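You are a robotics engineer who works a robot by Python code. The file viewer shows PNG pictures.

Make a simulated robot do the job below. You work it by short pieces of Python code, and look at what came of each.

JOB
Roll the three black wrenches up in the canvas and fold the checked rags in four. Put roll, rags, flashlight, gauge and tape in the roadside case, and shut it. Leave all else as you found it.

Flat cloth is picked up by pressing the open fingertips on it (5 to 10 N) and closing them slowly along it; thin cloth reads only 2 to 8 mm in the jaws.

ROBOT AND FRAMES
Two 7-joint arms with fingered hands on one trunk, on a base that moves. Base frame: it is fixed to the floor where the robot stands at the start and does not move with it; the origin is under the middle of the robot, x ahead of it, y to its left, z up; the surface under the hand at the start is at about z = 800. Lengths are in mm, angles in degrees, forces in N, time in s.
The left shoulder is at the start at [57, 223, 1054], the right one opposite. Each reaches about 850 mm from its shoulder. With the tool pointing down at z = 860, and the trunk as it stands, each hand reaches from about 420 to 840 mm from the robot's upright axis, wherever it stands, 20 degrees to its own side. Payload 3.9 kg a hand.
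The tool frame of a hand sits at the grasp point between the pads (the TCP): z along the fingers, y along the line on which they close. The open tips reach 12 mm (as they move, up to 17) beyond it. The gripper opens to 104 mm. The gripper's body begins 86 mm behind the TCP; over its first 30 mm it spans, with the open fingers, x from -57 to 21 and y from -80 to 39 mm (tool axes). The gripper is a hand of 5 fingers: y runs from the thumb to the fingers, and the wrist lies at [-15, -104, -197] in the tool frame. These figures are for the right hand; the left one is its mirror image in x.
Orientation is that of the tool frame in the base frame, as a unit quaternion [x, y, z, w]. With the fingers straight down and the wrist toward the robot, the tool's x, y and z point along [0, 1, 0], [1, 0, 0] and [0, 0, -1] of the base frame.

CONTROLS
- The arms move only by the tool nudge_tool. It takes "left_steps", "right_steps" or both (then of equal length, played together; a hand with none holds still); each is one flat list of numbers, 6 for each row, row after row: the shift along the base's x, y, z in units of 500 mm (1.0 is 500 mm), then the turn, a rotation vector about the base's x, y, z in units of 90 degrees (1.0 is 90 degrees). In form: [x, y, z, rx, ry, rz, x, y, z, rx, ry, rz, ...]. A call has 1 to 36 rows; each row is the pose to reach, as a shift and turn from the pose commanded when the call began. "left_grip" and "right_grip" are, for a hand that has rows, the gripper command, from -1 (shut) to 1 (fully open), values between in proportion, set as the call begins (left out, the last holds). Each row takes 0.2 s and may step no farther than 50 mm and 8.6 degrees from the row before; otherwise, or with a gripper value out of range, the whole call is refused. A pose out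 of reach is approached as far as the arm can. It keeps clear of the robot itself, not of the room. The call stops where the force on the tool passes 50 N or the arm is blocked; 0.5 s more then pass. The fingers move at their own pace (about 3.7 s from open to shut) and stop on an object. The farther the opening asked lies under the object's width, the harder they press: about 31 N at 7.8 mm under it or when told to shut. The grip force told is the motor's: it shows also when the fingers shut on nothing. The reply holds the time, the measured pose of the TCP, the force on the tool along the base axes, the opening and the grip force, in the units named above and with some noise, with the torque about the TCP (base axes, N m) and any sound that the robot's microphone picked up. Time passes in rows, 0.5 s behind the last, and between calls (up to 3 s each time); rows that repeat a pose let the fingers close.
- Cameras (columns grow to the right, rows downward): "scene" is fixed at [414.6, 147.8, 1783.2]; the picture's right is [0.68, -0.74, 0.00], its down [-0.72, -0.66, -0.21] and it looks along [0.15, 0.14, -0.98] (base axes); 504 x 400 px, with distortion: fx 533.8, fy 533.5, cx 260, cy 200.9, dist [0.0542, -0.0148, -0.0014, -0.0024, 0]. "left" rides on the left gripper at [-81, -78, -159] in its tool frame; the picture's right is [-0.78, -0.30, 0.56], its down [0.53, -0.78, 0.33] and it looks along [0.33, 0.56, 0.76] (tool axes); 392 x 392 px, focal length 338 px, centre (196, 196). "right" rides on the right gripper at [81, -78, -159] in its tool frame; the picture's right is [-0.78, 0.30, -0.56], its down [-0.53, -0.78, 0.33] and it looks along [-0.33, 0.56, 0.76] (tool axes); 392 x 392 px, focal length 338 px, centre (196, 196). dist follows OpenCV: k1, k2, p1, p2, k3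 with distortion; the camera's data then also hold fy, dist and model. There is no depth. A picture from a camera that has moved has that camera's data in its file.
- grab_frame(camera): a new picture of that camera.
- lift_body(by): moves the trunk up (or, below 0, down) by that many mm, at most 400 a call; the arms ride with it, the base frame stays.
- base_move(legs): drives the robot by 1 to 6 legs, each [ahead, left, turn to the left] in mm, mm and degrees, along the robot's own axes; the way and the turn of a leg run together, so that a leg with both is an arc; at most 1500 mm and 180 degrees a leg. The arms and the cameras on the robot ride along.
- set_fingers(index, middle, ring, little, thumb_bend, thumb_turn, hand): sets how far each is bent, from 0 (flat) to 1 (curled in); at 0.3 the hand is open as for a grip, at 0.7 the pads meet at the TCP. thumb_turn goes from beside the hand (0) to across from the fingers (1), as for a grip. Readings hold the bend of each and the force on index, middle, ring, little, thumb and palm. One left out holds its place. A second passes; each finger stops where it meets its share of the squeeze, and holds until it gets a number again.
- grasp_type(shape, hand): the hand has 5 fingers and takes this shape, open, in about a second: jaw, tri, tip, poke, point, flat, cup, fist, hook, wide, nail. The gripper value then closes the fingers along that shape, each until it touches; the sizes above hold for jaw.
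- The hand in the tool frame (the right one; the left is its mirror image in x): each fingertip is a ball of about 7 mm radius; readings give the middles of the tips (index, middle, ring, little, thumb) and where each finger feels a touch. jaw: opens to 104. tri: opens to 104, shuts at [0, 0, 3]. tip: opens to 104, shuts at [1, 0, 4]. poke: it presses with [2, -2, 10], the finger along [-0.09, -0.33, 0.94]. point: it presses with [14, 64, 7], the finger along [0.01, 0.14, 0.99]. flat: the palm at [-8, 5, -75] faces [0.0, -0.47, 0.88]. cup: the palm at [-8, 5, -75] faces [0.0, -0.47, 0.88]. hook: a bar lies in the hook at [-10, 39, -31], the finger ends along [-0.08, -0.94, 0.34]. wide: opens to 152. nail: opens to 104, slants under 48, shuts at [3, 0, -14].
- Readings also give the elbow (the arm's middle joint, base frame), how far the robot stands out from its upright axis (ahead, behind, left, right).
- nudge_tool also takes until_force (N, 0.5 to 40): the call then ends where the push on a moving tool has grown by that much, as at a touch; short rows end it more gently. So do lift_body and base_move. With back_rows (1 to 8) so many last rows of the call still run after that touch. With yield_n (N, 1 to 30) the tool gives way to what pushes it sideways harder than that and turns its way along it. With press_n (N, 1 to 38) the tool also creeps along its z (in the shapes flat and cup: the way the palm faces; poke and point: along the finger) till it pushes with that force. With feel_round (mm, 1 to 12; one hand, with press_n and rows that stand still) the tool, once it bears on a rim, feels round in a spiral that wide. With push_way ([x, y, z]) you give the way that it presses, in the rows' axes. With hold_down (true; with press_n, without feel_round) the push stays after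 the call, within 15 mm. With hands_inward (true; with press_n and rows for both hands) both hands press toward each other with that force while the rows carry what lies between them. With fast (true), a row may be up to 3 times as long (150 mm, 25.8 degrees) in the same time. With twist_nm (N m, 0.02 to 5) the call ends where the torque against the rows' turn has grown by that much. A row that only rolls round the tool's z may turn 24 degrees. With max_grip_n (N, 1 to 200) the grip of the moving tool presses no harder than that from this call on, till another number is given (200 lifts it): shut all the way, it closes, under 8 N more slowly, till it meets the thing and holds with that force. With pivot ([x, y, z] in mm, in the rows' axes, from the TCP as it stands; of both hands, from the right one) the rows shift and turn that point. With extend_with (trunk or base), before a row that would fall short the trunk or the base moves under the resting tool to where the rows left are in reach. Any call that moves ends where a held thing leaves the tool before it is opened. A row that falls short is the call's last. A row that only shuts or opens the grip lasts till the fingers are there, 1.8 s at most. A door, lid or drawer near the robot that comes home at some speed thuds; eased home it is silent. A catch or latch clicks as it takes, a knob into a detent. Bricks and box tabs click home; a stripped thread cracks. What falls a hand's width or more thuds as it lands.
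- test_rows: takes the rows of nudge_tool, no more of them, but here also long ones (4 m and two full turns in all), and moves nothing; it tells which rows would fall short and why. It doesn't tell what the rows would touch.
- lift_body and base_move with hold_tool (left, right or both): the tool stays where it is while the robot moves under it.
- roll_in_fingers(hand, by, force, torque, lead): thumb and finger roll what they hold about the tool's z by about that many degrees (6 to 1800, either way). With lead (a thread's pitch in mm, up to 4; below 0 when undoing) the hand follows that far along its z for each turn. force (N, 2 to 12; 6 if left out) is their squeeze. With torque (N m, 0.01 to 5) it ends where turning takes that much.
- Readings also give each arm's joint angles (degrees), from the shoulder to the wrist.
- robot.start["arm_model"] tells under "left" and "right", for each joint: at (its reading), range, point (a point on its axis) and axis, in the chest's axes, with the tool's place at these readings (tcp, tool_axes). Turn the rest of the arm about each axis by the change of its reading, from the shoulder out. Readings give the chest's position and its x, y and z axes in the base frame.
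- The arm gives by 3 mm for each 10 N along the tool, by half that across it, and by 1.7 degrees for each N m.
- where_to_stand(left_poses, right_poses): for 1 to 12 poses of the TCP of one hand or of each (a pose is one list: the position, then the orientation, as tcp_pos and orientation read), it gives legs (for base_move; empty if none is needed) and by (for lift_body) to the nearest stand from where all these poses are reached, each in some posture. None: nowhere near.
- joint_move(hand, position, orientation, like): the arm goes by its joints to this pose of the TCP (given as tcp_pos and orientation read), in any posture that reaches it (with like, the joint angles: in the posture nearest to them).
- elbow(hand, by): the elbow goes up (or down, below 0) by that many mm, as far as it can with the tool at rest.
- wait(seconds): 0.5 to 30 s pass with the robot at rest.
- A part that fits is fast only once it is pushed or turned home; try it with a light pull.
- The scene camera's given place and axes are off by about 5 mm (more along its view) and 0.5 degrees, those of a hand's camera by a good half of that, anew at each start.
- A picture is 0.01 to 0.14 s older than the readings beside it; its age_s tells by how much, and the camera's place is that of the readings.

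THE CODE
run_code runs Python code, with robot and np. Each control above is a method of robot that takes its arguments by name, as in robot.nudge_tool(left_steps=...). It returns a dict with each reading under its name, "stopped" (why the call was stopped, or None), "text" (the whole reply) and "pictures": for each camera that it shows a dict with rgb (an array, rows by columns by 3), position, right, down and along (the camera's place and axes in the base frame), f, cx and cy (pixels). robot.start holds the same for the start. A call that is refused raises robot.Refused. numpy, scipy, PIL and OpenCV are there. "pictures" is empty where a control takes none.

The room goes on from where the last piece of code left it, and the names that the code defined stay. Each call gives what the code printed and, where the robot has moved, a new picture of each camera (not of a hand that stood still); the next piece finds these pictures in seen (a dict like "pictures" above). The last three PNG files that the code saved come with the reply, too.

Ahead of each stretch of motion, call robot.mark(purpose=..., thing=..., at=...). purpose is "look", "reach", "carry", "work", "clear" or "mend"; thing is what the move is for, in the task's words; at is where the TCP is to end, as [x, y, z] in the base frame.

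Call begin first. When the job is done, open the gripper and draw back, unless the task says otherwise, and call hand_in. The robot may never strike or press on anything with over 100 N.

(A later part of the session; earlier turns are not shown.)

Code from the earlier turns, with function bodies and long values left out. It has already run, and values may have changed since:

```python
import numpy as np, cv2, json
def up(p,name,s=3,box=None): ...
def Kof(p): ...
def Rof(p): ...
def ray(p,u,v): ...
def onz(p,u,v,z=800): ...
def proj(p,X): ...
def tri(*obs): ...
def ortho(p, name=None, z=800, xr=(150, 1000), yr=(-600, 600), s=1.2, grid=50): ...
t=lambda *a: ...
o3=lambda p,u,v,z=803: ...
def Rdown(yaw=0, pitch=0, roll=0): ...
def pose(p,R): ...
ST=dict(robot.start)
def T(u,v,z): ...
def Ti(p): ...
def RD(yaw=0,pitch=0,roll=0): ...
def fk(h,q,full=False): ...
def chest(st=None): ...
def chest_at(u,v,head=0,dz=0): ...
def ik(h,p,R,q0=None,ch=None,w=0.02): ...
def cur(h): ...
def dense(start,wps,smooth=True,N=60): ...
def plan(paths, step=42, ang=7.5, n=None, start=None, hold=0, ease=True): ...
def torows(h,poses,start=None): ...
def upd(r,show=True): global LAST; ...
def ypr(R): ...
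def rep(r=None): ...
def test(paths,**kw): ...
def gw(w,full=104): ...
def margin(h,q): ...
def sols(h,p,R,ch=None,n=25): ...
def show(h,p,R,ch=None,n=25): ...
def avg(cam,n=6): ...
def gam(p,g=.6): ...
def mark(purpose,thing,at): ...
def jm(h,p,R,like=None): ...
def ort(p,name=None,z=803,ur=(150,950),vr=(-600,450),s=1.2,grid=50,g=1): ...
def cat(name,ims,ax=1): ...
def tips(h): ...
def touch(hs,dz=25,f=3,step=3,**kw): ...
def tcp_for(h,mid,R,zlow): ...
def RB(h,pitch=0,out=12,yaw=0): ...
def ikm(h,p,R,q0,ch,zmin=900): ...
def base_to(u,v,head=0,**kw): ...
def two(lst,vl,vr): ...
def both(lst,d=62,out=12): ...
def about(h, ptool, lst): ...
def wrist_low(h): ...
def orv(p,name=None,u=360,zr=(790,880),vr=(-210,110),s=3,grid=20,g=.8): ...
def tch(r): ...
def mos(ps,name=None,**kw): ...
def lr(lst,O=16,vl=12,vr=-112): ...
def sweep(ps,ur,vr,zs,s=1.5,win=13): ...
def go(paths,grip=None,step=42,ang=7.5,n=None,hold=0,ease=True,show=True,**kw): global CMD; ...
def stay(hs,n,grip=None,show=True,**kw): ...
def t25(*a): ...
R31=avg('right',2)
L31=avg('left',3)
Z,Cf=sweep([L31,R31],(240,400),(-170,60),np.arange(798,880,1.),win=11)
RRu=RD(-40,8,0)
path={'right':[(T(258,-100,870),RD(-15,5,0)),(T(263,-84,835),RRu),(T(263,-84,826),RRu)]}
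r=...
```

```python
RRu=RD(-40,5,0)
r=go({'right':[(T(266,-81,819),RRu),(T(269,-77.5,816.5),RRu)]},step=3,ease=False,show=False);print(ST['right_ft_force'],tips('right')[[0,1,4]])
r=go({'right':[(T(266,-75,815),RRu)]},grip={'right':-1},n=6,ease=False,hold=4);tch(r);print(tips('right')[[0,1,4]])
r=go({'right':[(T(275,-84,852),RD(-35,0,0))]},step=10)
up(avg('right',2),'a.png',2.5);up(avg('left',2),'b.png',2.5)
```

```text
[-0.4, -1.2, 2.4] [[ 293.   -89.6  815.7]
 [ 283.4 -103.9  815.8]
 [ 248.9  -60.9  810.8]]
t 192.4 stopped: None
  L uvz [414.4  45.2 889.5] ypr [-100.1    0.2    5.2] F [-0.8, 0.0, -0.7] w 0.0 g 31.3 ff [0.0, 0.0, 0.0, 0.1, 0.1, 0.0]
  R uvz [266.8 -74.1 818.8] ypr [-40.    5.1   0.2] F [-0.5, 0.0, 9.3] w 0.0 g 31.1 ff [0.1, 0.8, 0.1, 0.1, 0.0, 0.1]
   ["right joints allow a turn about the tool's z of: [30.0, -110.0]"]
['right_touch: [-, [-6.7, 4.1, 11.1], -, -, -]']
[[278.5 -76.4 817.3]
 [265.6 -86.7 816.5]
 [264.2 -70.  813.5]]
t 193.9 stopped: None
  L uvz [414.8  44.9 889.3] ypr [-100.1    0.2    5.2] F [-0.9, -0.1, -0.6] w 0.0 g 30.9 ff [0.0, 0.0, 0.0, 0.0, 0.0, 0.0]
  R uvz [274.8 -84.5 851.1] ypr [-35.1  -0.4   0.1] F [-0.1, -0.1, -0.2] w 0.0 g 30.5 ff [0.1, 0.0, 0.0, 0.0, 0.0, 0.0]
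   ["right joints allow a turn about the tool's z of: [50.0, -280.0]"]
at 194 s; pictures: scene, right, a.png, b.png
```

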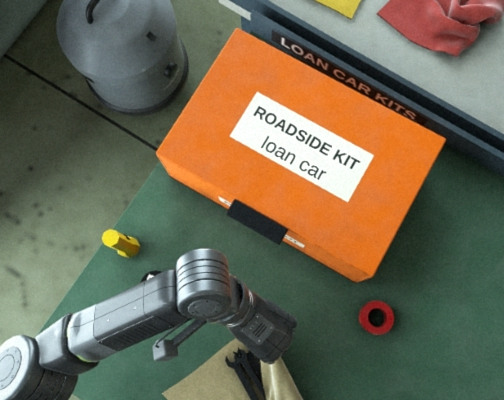

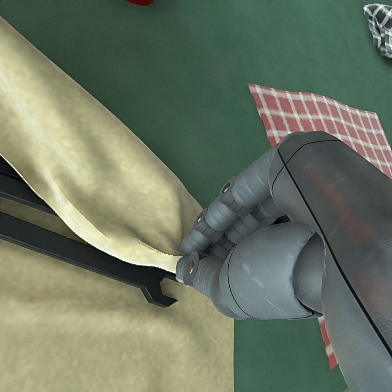

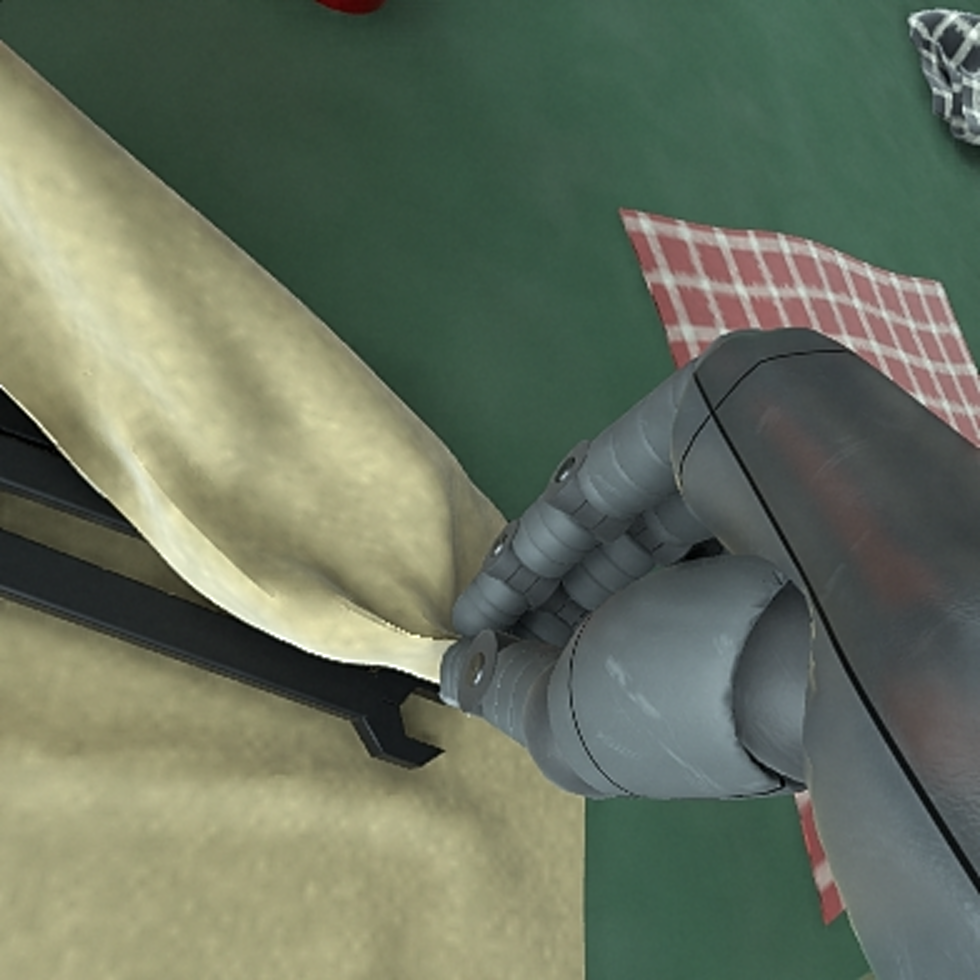

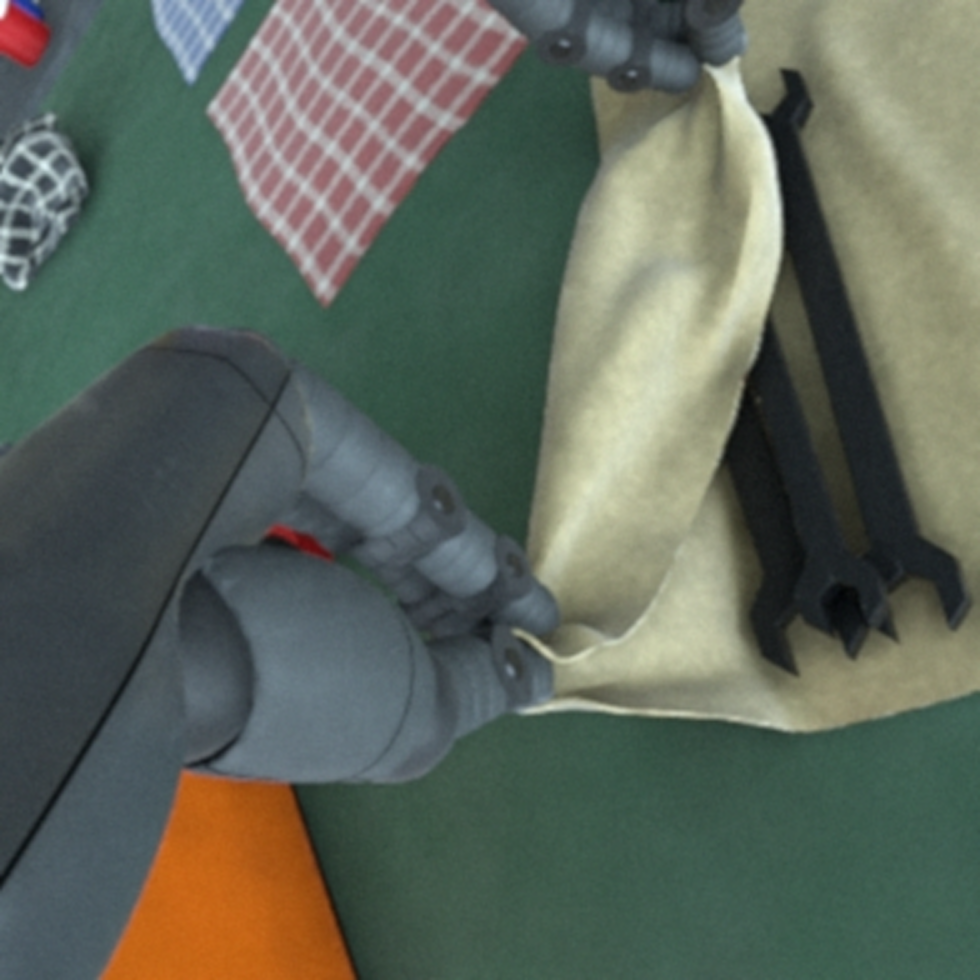

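```python
path={'left':[(T(430,45,885),RD(-100,0,4)),(T(452,46,866),RD(-100,0,0)),(T(468,48,835),RD(-100,0,-4))],
      'right':[(T(330,-125,888),RD(-22,-10,4)),(T(392,-148,862),RD(-14,-20,4)),(T(428,-153,832),RD(-12,-26,4))]}
r=test(path,step=18)
if 'every row' in r['text']:
    r=go(path,step=16)
    S32=avg('scene',3);R32=avg('right',2);L32=avg('left',2)
    up(R32,'a.png',2.5);up(L32,'b.png',2.5);up(S32,'c.png',5,(170,250,400,400))
```

```text
13 rows: every row is in reach
left fingertips at the last pose, as now bent (base frame): [[444.0, 125.0, 831.0], [460.0, 127.0, 830.0], [479.0, 131.0, 833.0], [495.0, 129.0, 844.0], [451.0, 136.0, 831.0]]
right fingertips at the last pose, as now bent (base frame): [[456.0, -71.0, 825.0], [451.0, -85.0, 826.0], [449.0, -101.0, 828.0], [456.0, -116.0, 838.0], [444.0, -74.0, 830.0]]
t 197.8 stopped: None
  L uvz [468.8  47.7 835.4] ypr [-100.1   -0.2   -4.2] F [-1.2, -0.2, -0.3] w 0.0 g 30.6 ff [0.1, 0.0, 0.1, 0.0, 0.0, 0.0]
  R uvz [ 428.2 -153.1  831.6] ypr [-11.8 -25.9   4. ] F [-0.6, 0.1, -0.4] w 0.0 g 31.1 ff [0.0, 0.0, 0.0, 0.0, 0.0, 0.0]
   ["left joints allow a turn about the tool's z of: [0.0, -190.0]", "right joints allow a turn about the tool's z of: [70.0, -100.0]"]
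at 198 s; pictures: scene, right, left, a.png, b.png, c.png
```

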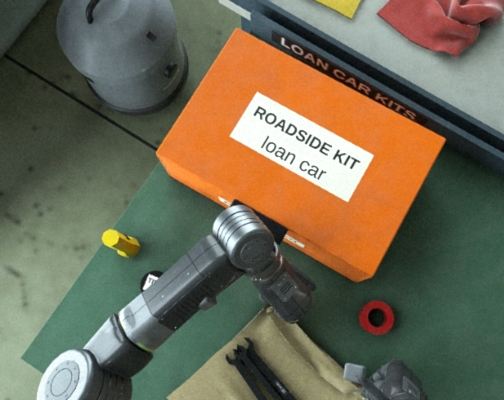

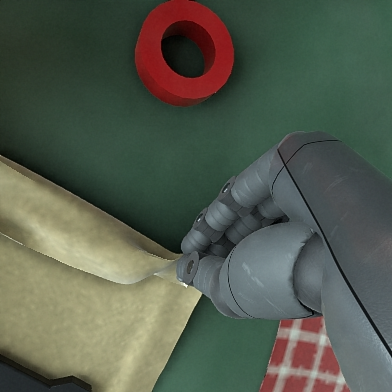

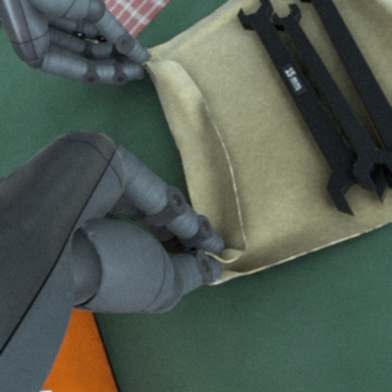

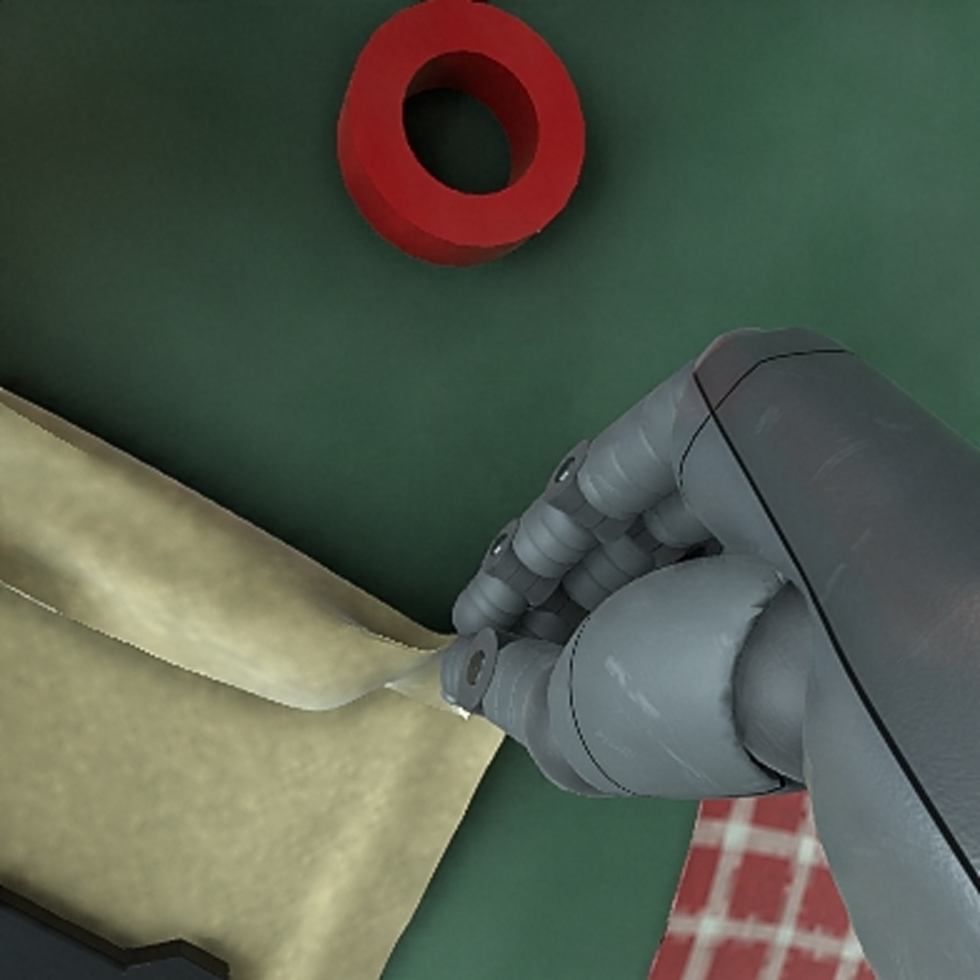

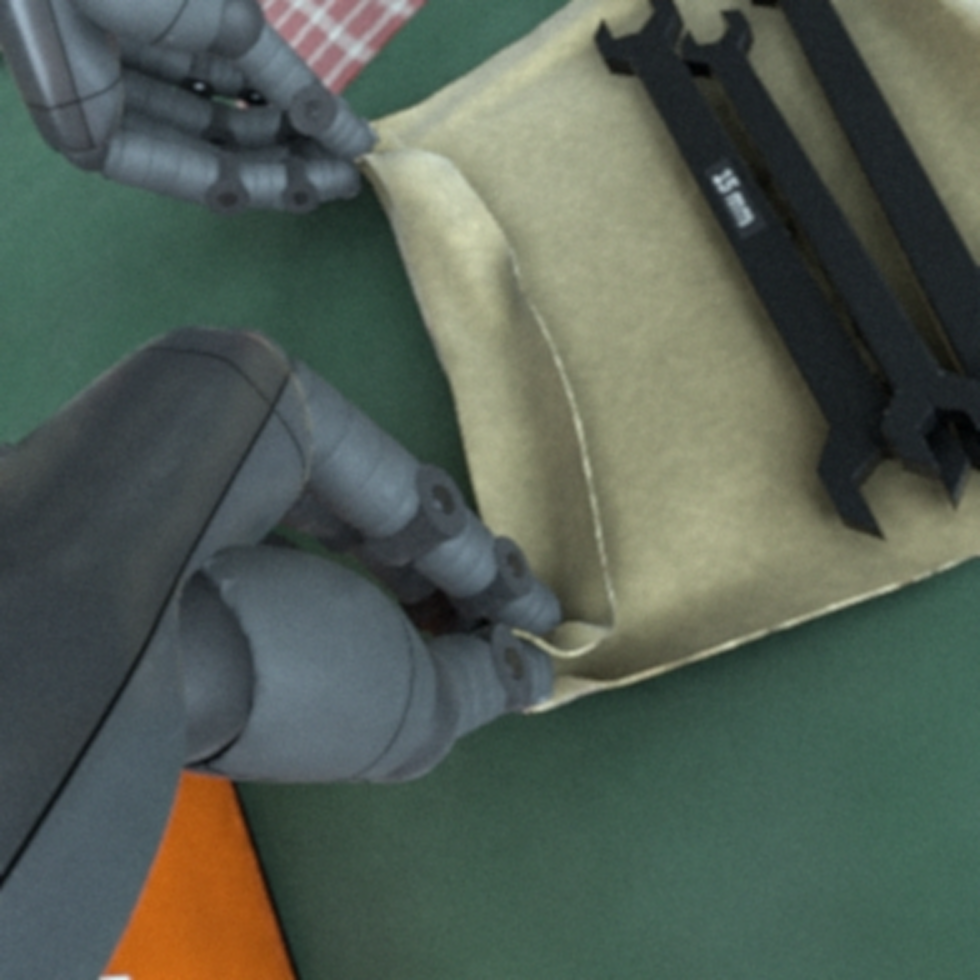

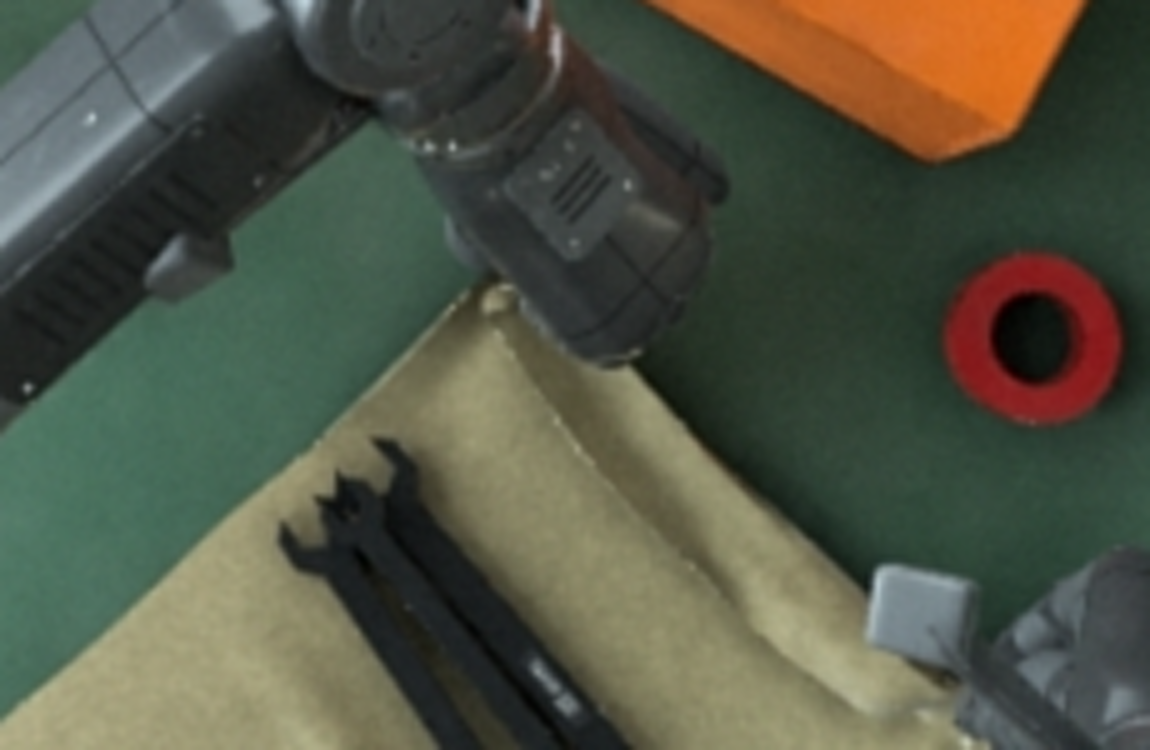

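```python
S=avg('scene',3); R_=avg('right',3); L_=avg('left',3)
up(S,'s.png',2.5); up(R_,'r.png',2.5); up(L_,'l.png',2.5)
print(ST.keys())
```

```text
dict_keys(['stopped', 'text', 'time', 'left_tcp_pos', 'left_orientation', 'left_ft_force', 'left_wrist_torque', 'left_width', 'left_gripper_force', 'left_shape', 'left_bend', 'left_finger forces', 'left_fingertips', 'left_joint angles', 'left_elbow', 'right_tcp_pos', 'right_orientation', 'right_ft_force', 'right_wrist_torque', 'right_width', 'right_gripper_force', 'right_shape', 'right_bend', 'right_finger forces', 'right_fingertips', 'right_joint angles', 'right_elbow', 'trunk travel left (down, up)', 'robot x, y, heading', 'stands out', 'chest position', 'chest axes', 'pictures', 'arm_model', 'left_mean force', 'right_mean force', "right joints allow a turn about the tool's z of", 'right_touch', 'stopped in row 11 (right hand)', 'stopped in row 8 (right hand)', "left joints allow a turn about the tool's z of", 'left_touch', 'stopped in row 7 (right hand)', 'left hand out of reach, approached as far as the arm can', 'stopped in row 8 (left hand)'])
at 198 s; pictures: s.png, r.png, l.png
```

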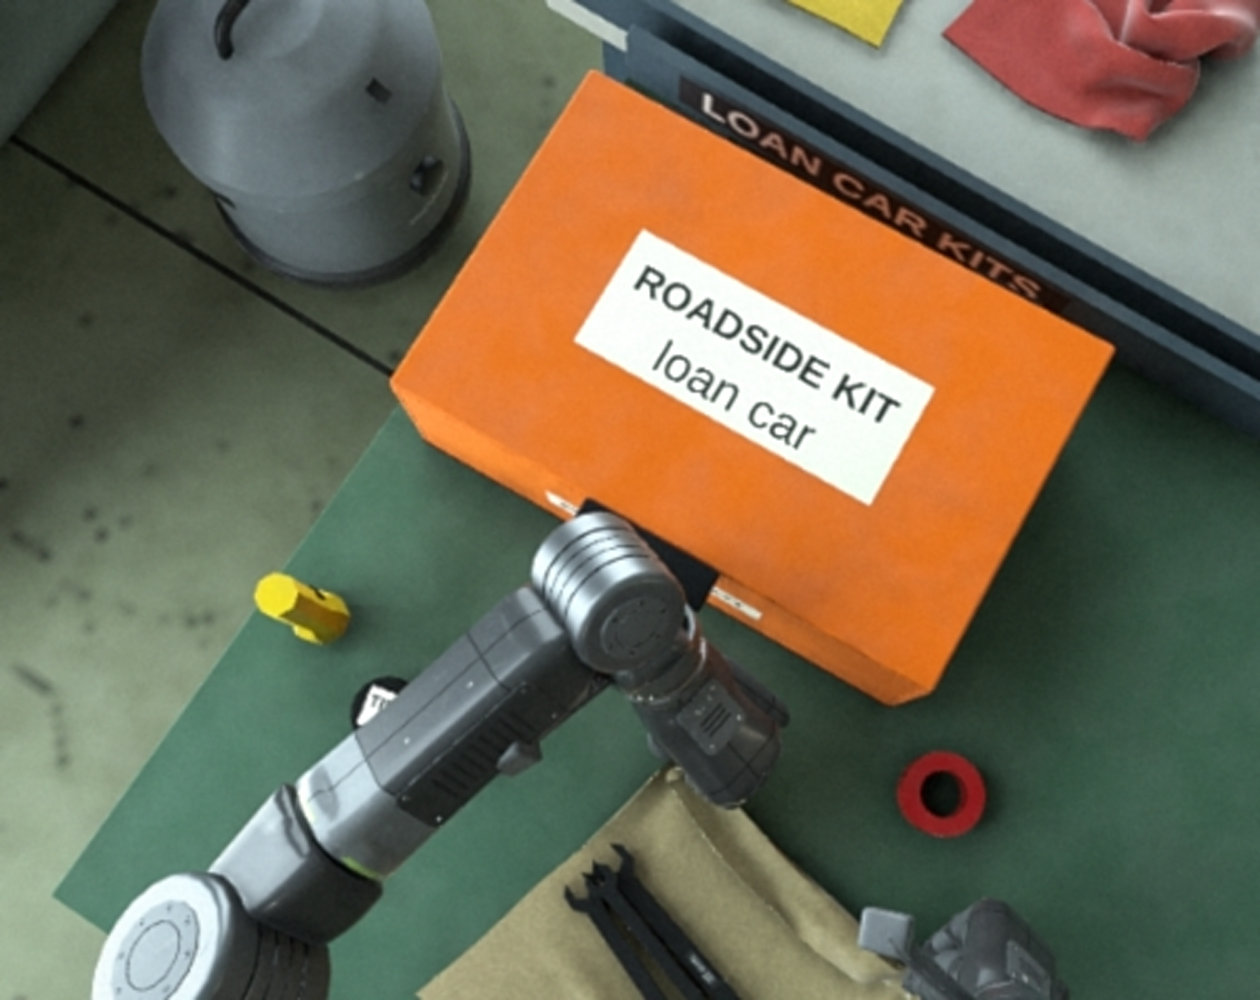

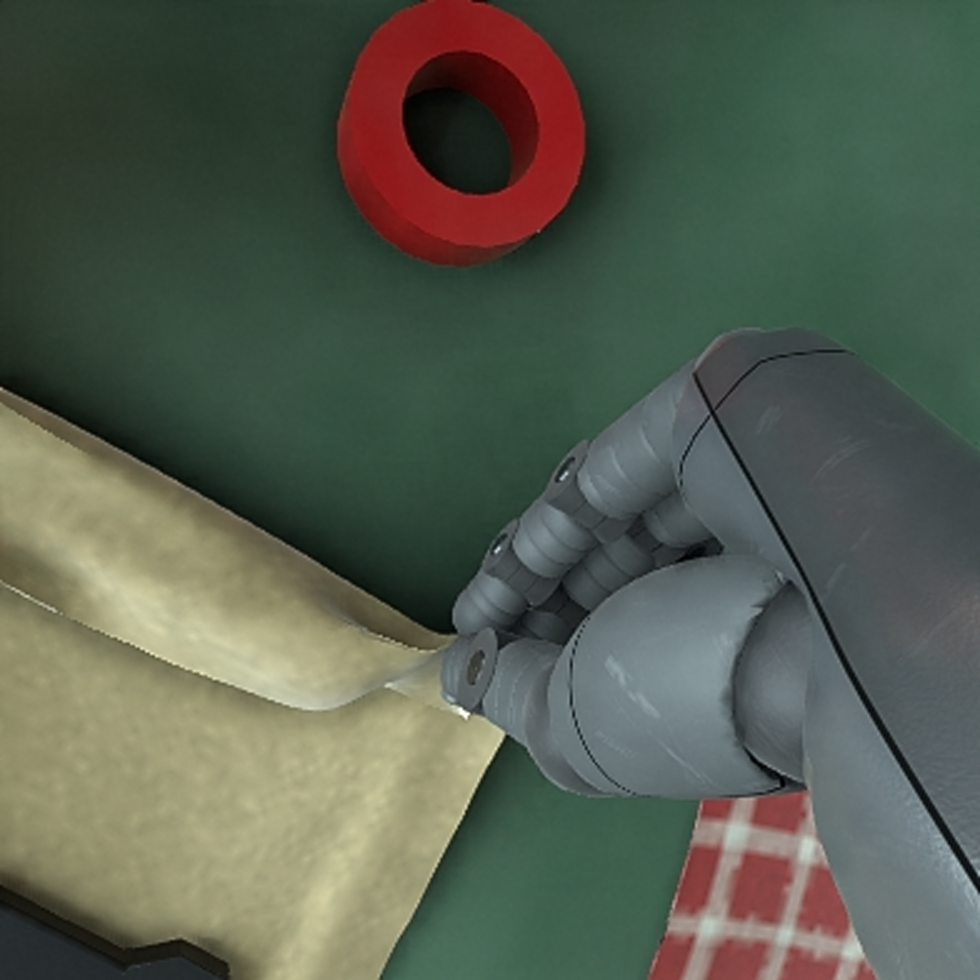

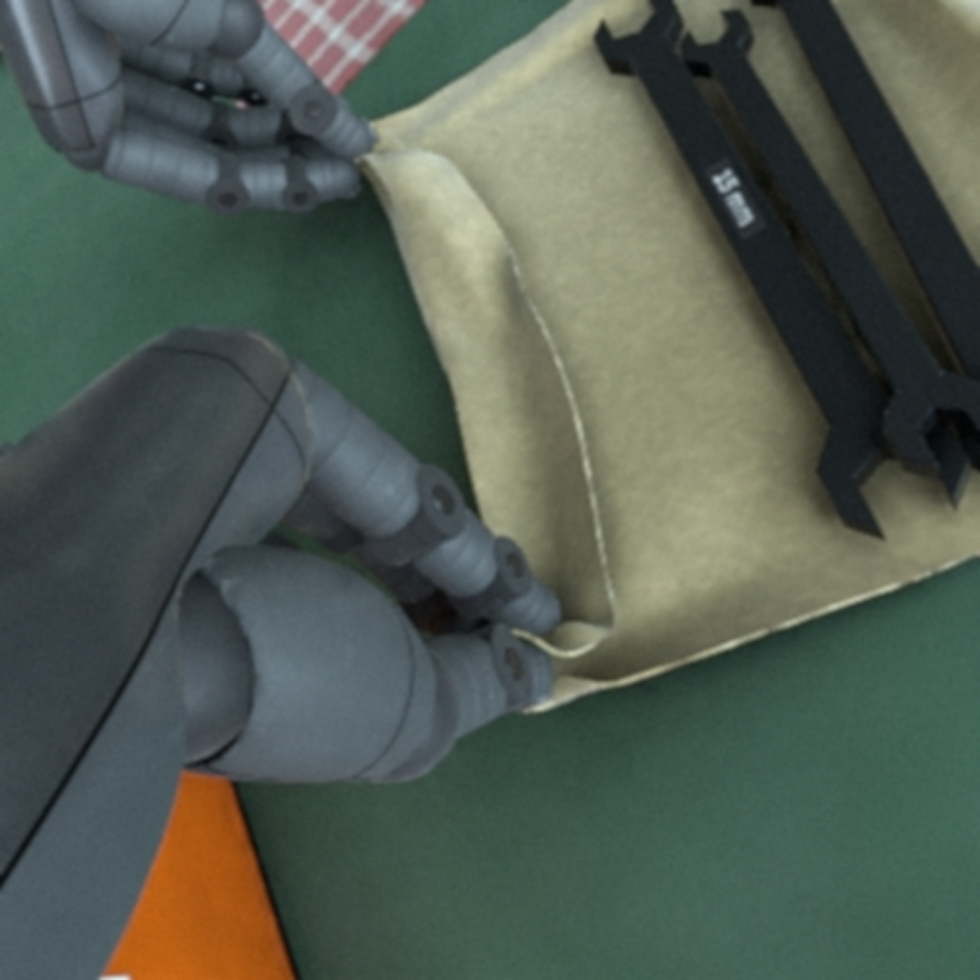

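```python
print(ST['text'])
a=ort(S,None,z=805,ur=(150,560),vr=(-260,160),s=1.5)
b=ort(R_,None,z=805,ur=(150,560),vr=(-260,160),s=1.5)
c=ort(L_,None,z=805,ur=(150,560),vr=(-260,160),s=1.5)
cat('o.png',[a,b,c])
```

```text
time: 0.0
left_tcp_pos: [324.1, 350.9, 1144.3]
left_orientation: [0.707, 0.707, 0.0, 0.0]
left_ft_force: [0.0, 0.0, 0.0]
left_wrist_torque: [0.0, 0.0, 0.0]
left_width: 103.5
left_gripper_force: 0.1
left_shape: jaw
left_bend: [0.3, 0.3, 0.3, 0.3, 0.3, 0.97]
left_finger forces: [0.1, 0.1, 0.1, 0.0, 0.0, 0.1]
left_fingertips: [[-5.8, 57.5, 2.3], [11.0, 58.9, 4.0], [28.2, 60.0, -0.5], [42.6, 56.9, -19.0], [0.1, -58.5, 1.5]]
left_joint angles: [31.0, 110.0, 30.1, 117.8, 113.3, -92.5, 36.1]
left_elbow: [28.0, 527.0, 1173.0]
right_tcp_pos: [525.2, -28.6, 1060.5]
right_orientation: [0.707, 0.707, -0.001, 0.0]
right_ft_force: [0.0, 0.0, 0.0]
right_wrist_torque: [0.0, 0.0, 0.0]
right_width: 103.7
right_gripper_force: 0.1
right_shape: jaw
right_bend: [0.3, 0.3, 0.3, 0.3, 0.3, 0.97]
right_finger forces: [0.0, 0.1, 0.0, 0.0, 0.0, 0.1]
right_fingertips: [[6.6, 57.6, 2.7], [-11.2, 58.2, 3.4], [-27.9, 58.8, -0.1], [-43.6, 56.8, -19.5], [0.3, -59.0, 1.7]]
right_joint angles: [120.3, 21.5, -79.0, 95.5, -104.4, 96.3, -108.3]
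right_elbow: [347.0, -325.0, 1168.9]
trunk travel left (down, up): [-177.0, 214.0]
robot x, y, heading: [-1.4, -0.4, 0.1]
stands out: [600.0, 420.0, 610.0, 390.0]
chest position: [18.2, 1.6, 1059.4]
chest axes: [[0.9865, -0.0002, -0.1638], [0.0, 1.0, -0.0015], [0.1638, 0.0015, 0.9865]]
at 198 s; pictures: o.png
```

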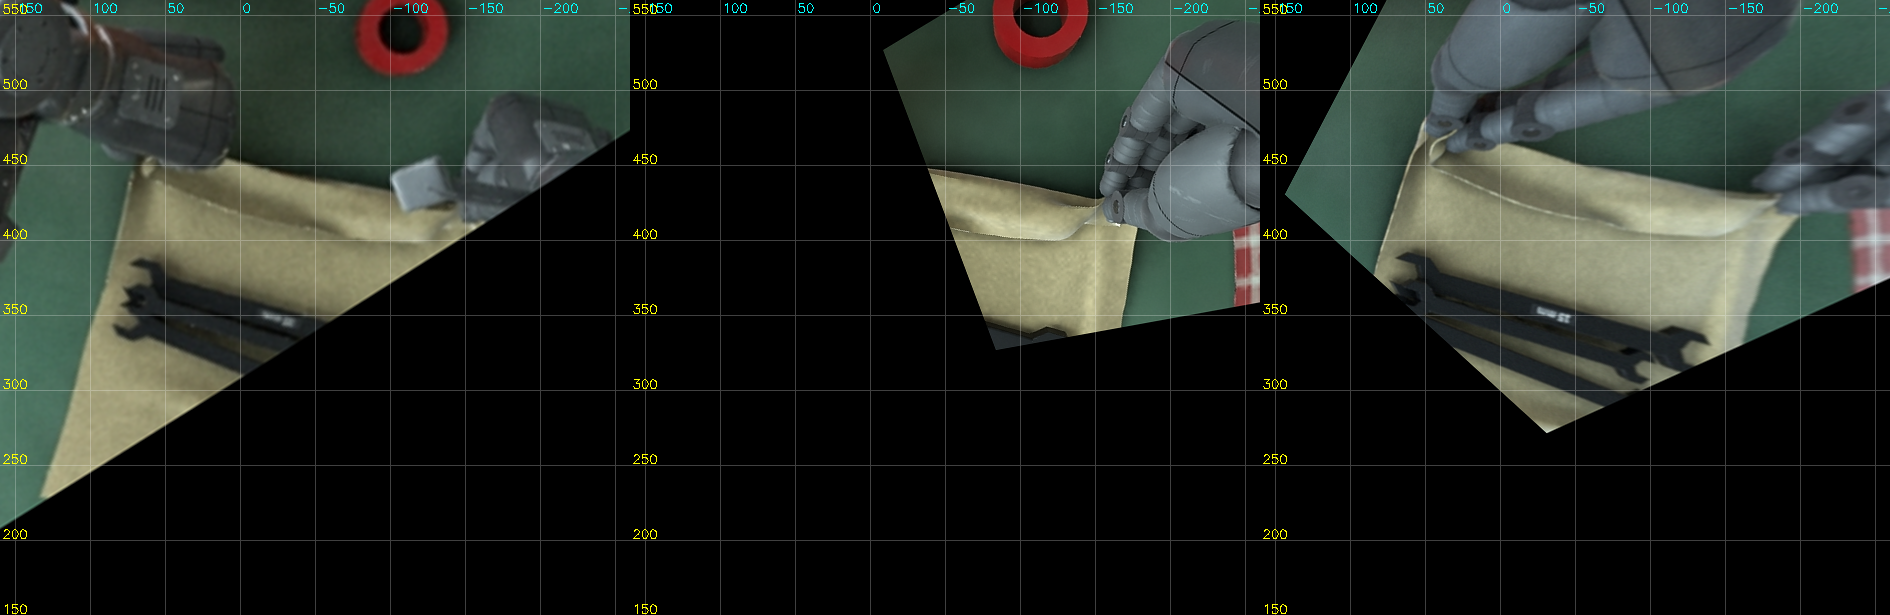

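```python
print(Ti(cur('left')[0]),Ti(cur('right')[0]),Ti(ST['left_elbow']),Ti(L_['position']))
up(L_,'lz.png',5,box=(230,0,392,230)); up(S,'sz.png',8,box=(210,320,310,400))
p0,R0=cur('right')
path={'right':[(T(424,-155,872),RD(-13,-22,3)),(T(370,-95,880),RD(-17,-8,0)),(T(305,-22,850),RD(-19.5,0,0))]}
test(path)
```

```text
[468.8  47.7 835.4] [ 428.2 -153.1  831.6] [ 218.8  214.3 1001. ] [ 413.3  135.8 1000.5]
7 rows: every row is in reach
right fingertips at the last pose, as now bent (base frame): [[315.0, 34.0, 847.0], [308.0, 21.0, 847.0], [301.0, 6.0, 849.0], [301.0, -9.0, 862.0], [301.0, 33.0, 848.0]]
at 198 s; pictures: scene, lz.png, sz.png
```

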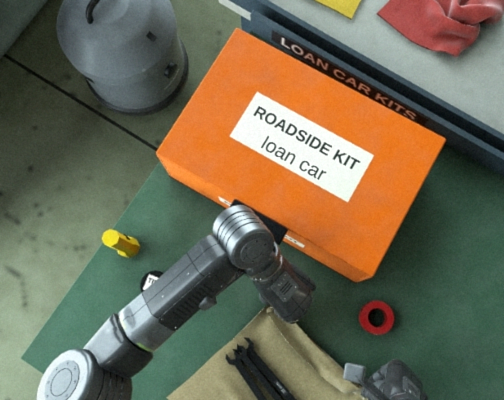

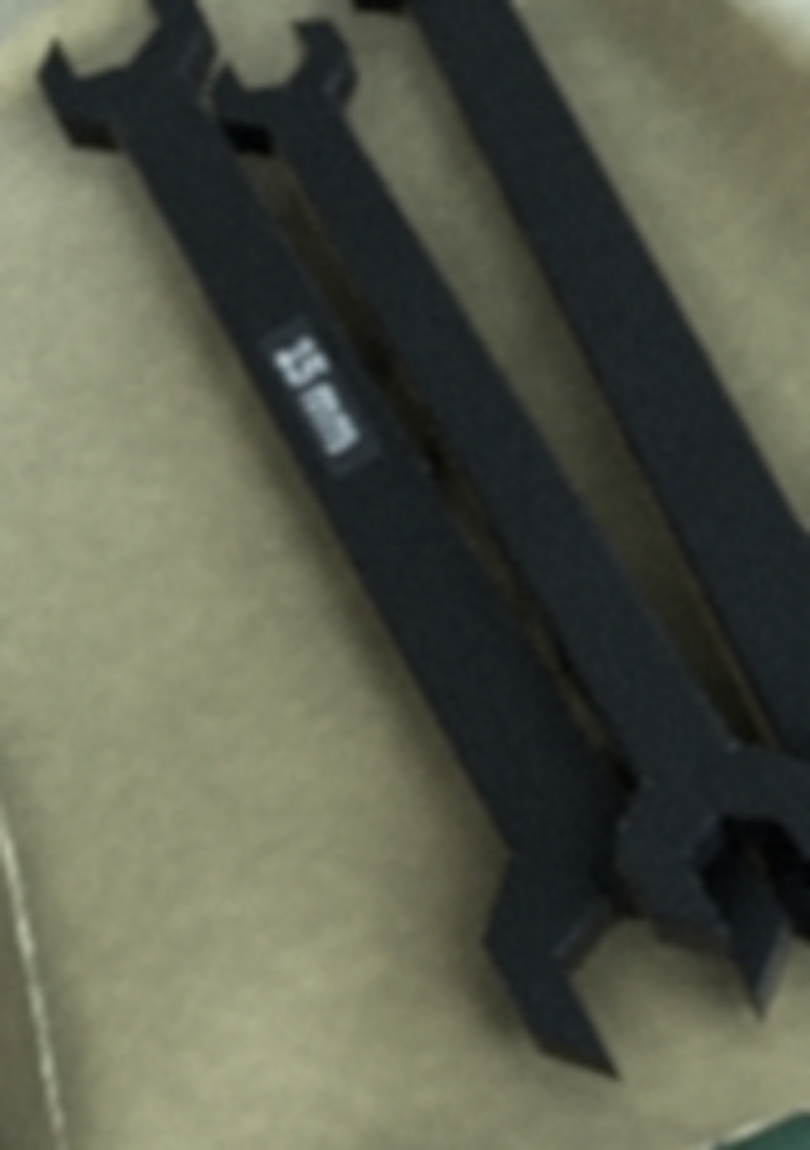

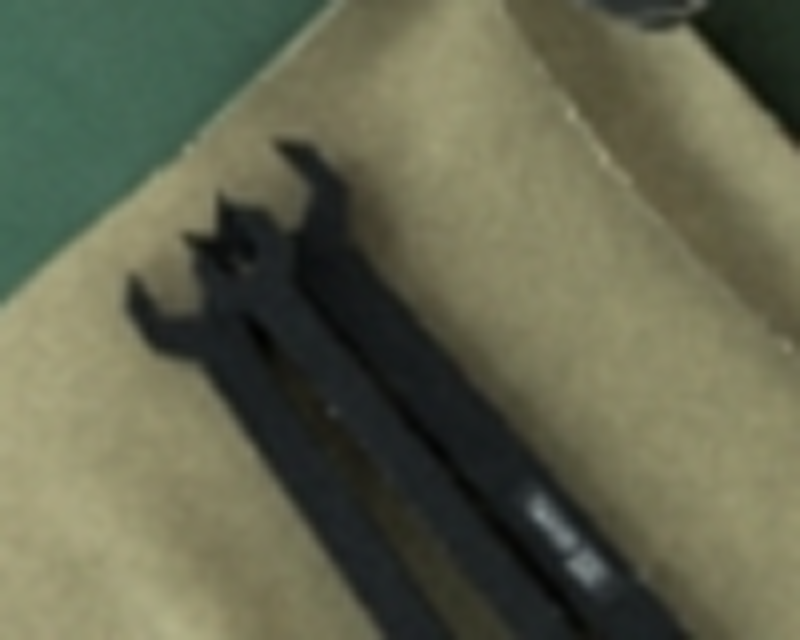

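```python
mark('clear','canvas',T(424,-155,872))
stay('right',3,gw(30),show=False,max_grip_n=200)
mark('reach','black wrench',T(305,-22,850))
go(path)
upd(robot.grasp_type(shape='nail',hand='right'))
R33=avg('right',4);L33=avg('left',4);S33=avg('scene',4)
a=ort(S33,None,z=810,ur=(180,520),vr=(-220,140),s=1.8,g=.7)
b=ort(R33,None,z=810,ur=(180,520),vr=(-220,140),s=1.8,g=.7)
c=ort(L33,None,z=810,ur=(180,520),vr=(-220,140),s=1.8,g=.7)
cat('o.png',[a,b,c]);up(gam(R33,.7),'r.png',2.5);up(gam(L33,.7),'l.png',2.5)
print(tips('right'))
```

```text
t 201.5 stopped: None
  L uvz [468.7  48.3 835.2] ypr [-100.1   -0.2   -4.2] F [-0.7, -0.3, -0.2] w 0.0 g 30.5 ff [0.0, 0.1, 0.1, 0.0, 0.0, 0.0]
  R uvz [304.6 -20.3 850.3] ypr [-19.5  -0.4   0. ] F [0.0, 0.1, -0.1] w 31.9 g 0.1 ff [0.1, 0.0, 0.0, 0.0, 0.0, 0.0]
   ["right joints allow a turn about the tool's z of: [90.0, -260.0]"]
t 202.4 stopped: None
  L uvz [468.7  48.5 835.3] ypr [-100.1   -0.2   -4.2] F [-0.7, -0.1, -0.4] w 0.0 g 31.4 ff [0.0, 0.0, 0.0, 0.0, 0.1, 0.0]
  R uvz [304.6 -20.4 850.3] ypr [-19.5  -0.4   0. ] F [-0.1, 0.0, -0.1] w 100.8 g 0.1 ff [0.0, 0.0, 0.0, 0.0, 0.0, 0.0]
[[357.8 -39.1 846.7]
 [299.  -27.8 892.8]
 [290.4 -42.  902.4]
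 [284.4 -51.5 907.5]
 [248.6   0.2 849.1]]
at 202 s; pictures: scene, right, o.png, r.png, l.png
```

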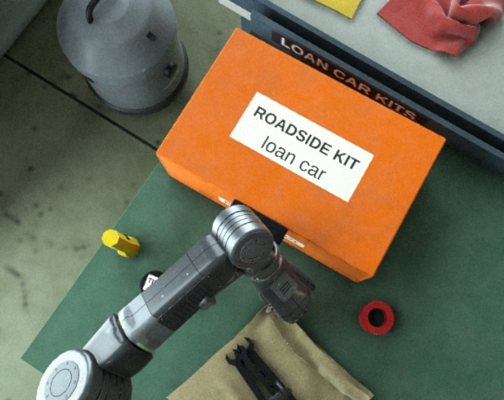

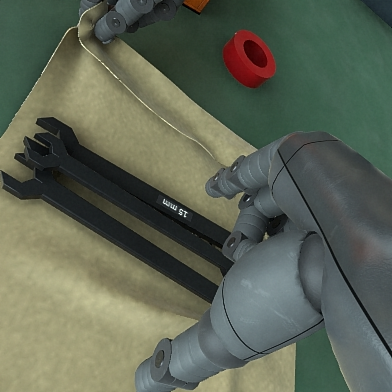

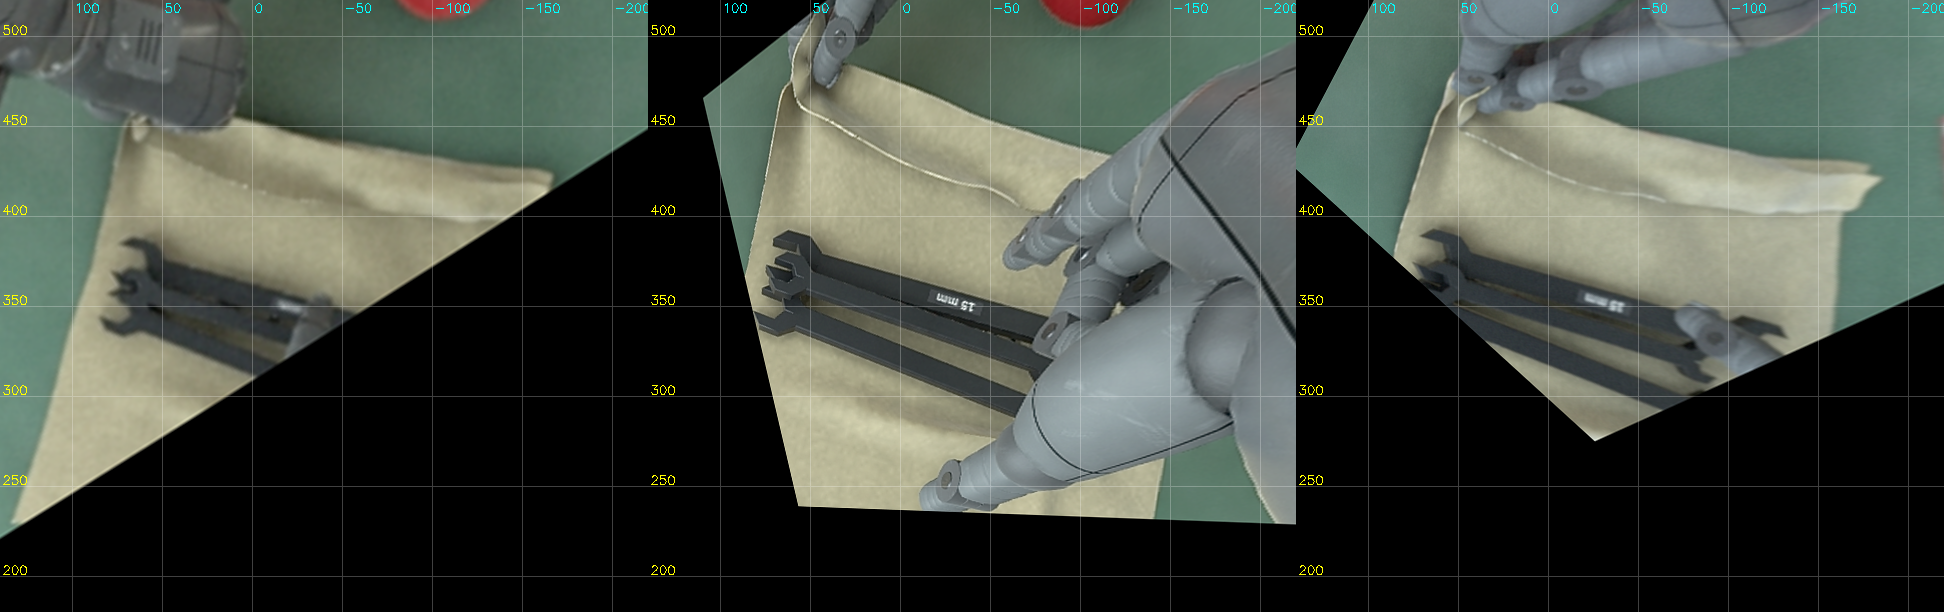

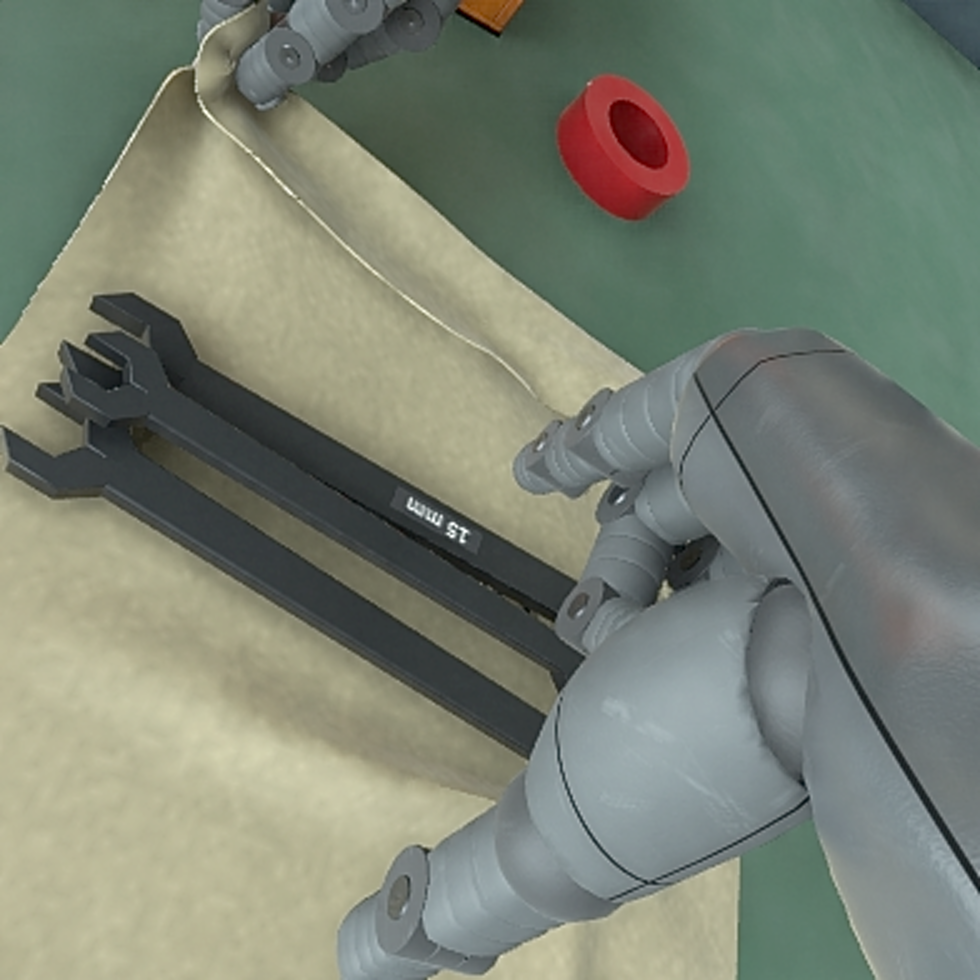

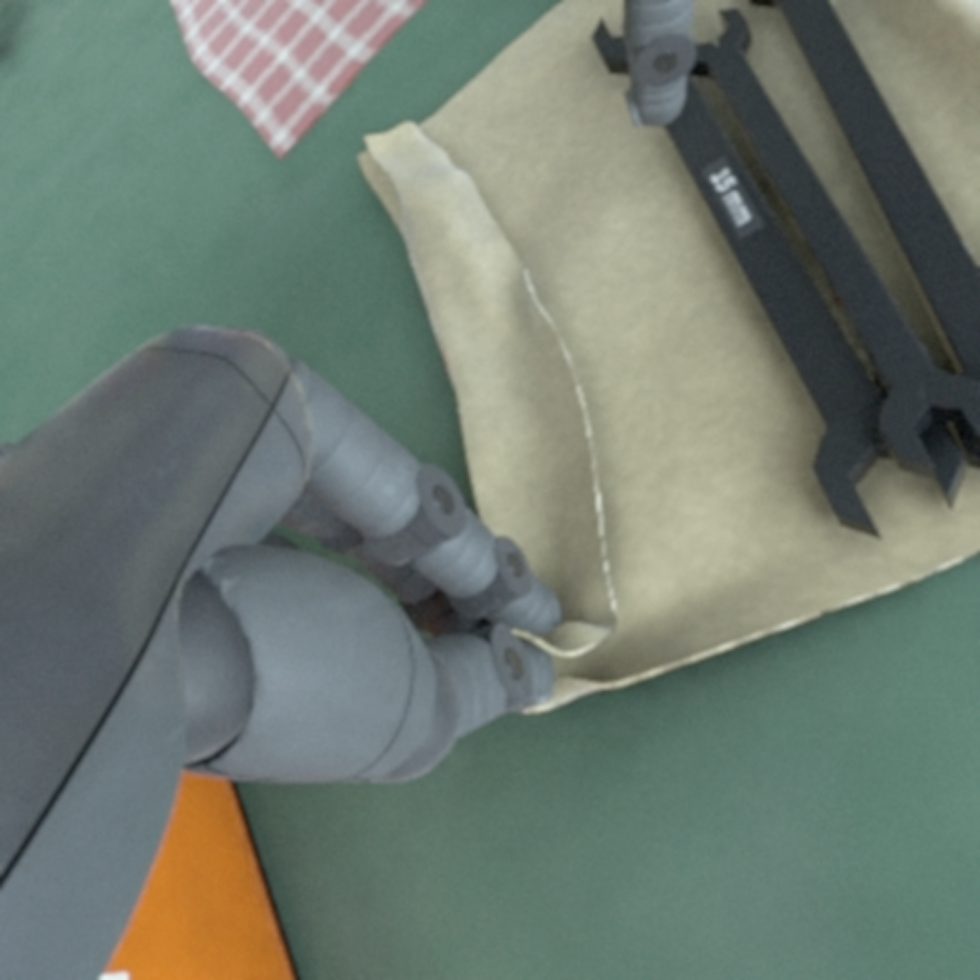

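```python
print(t25((R33,438,521),(L33,732,198)))
print(t25((R33,93,298),(L33,876,533)))
print(t25((R33,63,343),(L33,950,503)))
b=ort(R33,None,z=810,ur=(260,410),vr=(-140,100),s=5,g=.6,grid=10)
c=ort(L33,None,z=810,ur=(260,410),vr=(-140,100),s=5,g=.6,grid=10)
cat('o.png',[b,c],0)
zs=np.arange(798,846,1.)
Z,Q=sweep([R33,L33],(270,480),(-180,90),zs)
import matplotlib
vis=cv2.applyColorMap(np.clip((Z-798)*5.3,0,255).astype(np.uint8),cv2.COLORMAP_JET)[:,:,::-1].copy();vis[Q<.4]=0
cat('h.png',[cv2.resize(vis,None,fx=2,fy=2),cv2.resize(ort(R33,None,z=803,ur=(270,480),vr=(-180,90),s=1.5),None,fx=2,fy=2)])
for u in (400,390,380,370,310,300,290): print(u,[ (int(Z[int((480-u)*1.5),int((90-v)*1.5)]),round(float(Q[int((480-u)*1.5),int((90-v)*1.5)]),1)) for v in (40,20,0,-20,-40,-60)])
```

```text
(array([352. , -31.2, 809.4]), [0.1, 0.1])
(array([388.3,  69.7, 807.9]), [0.5, 0.5])
(array([373.2,  73.9, 807.9]), [0.1, 0.1])
Traceback (most recent call last):
  File "code76", line 9, in <module>
    import matplotlib
ModuleNotFoundError: No module named 'matplotlib'
at 202 s; pictures: o.png
```

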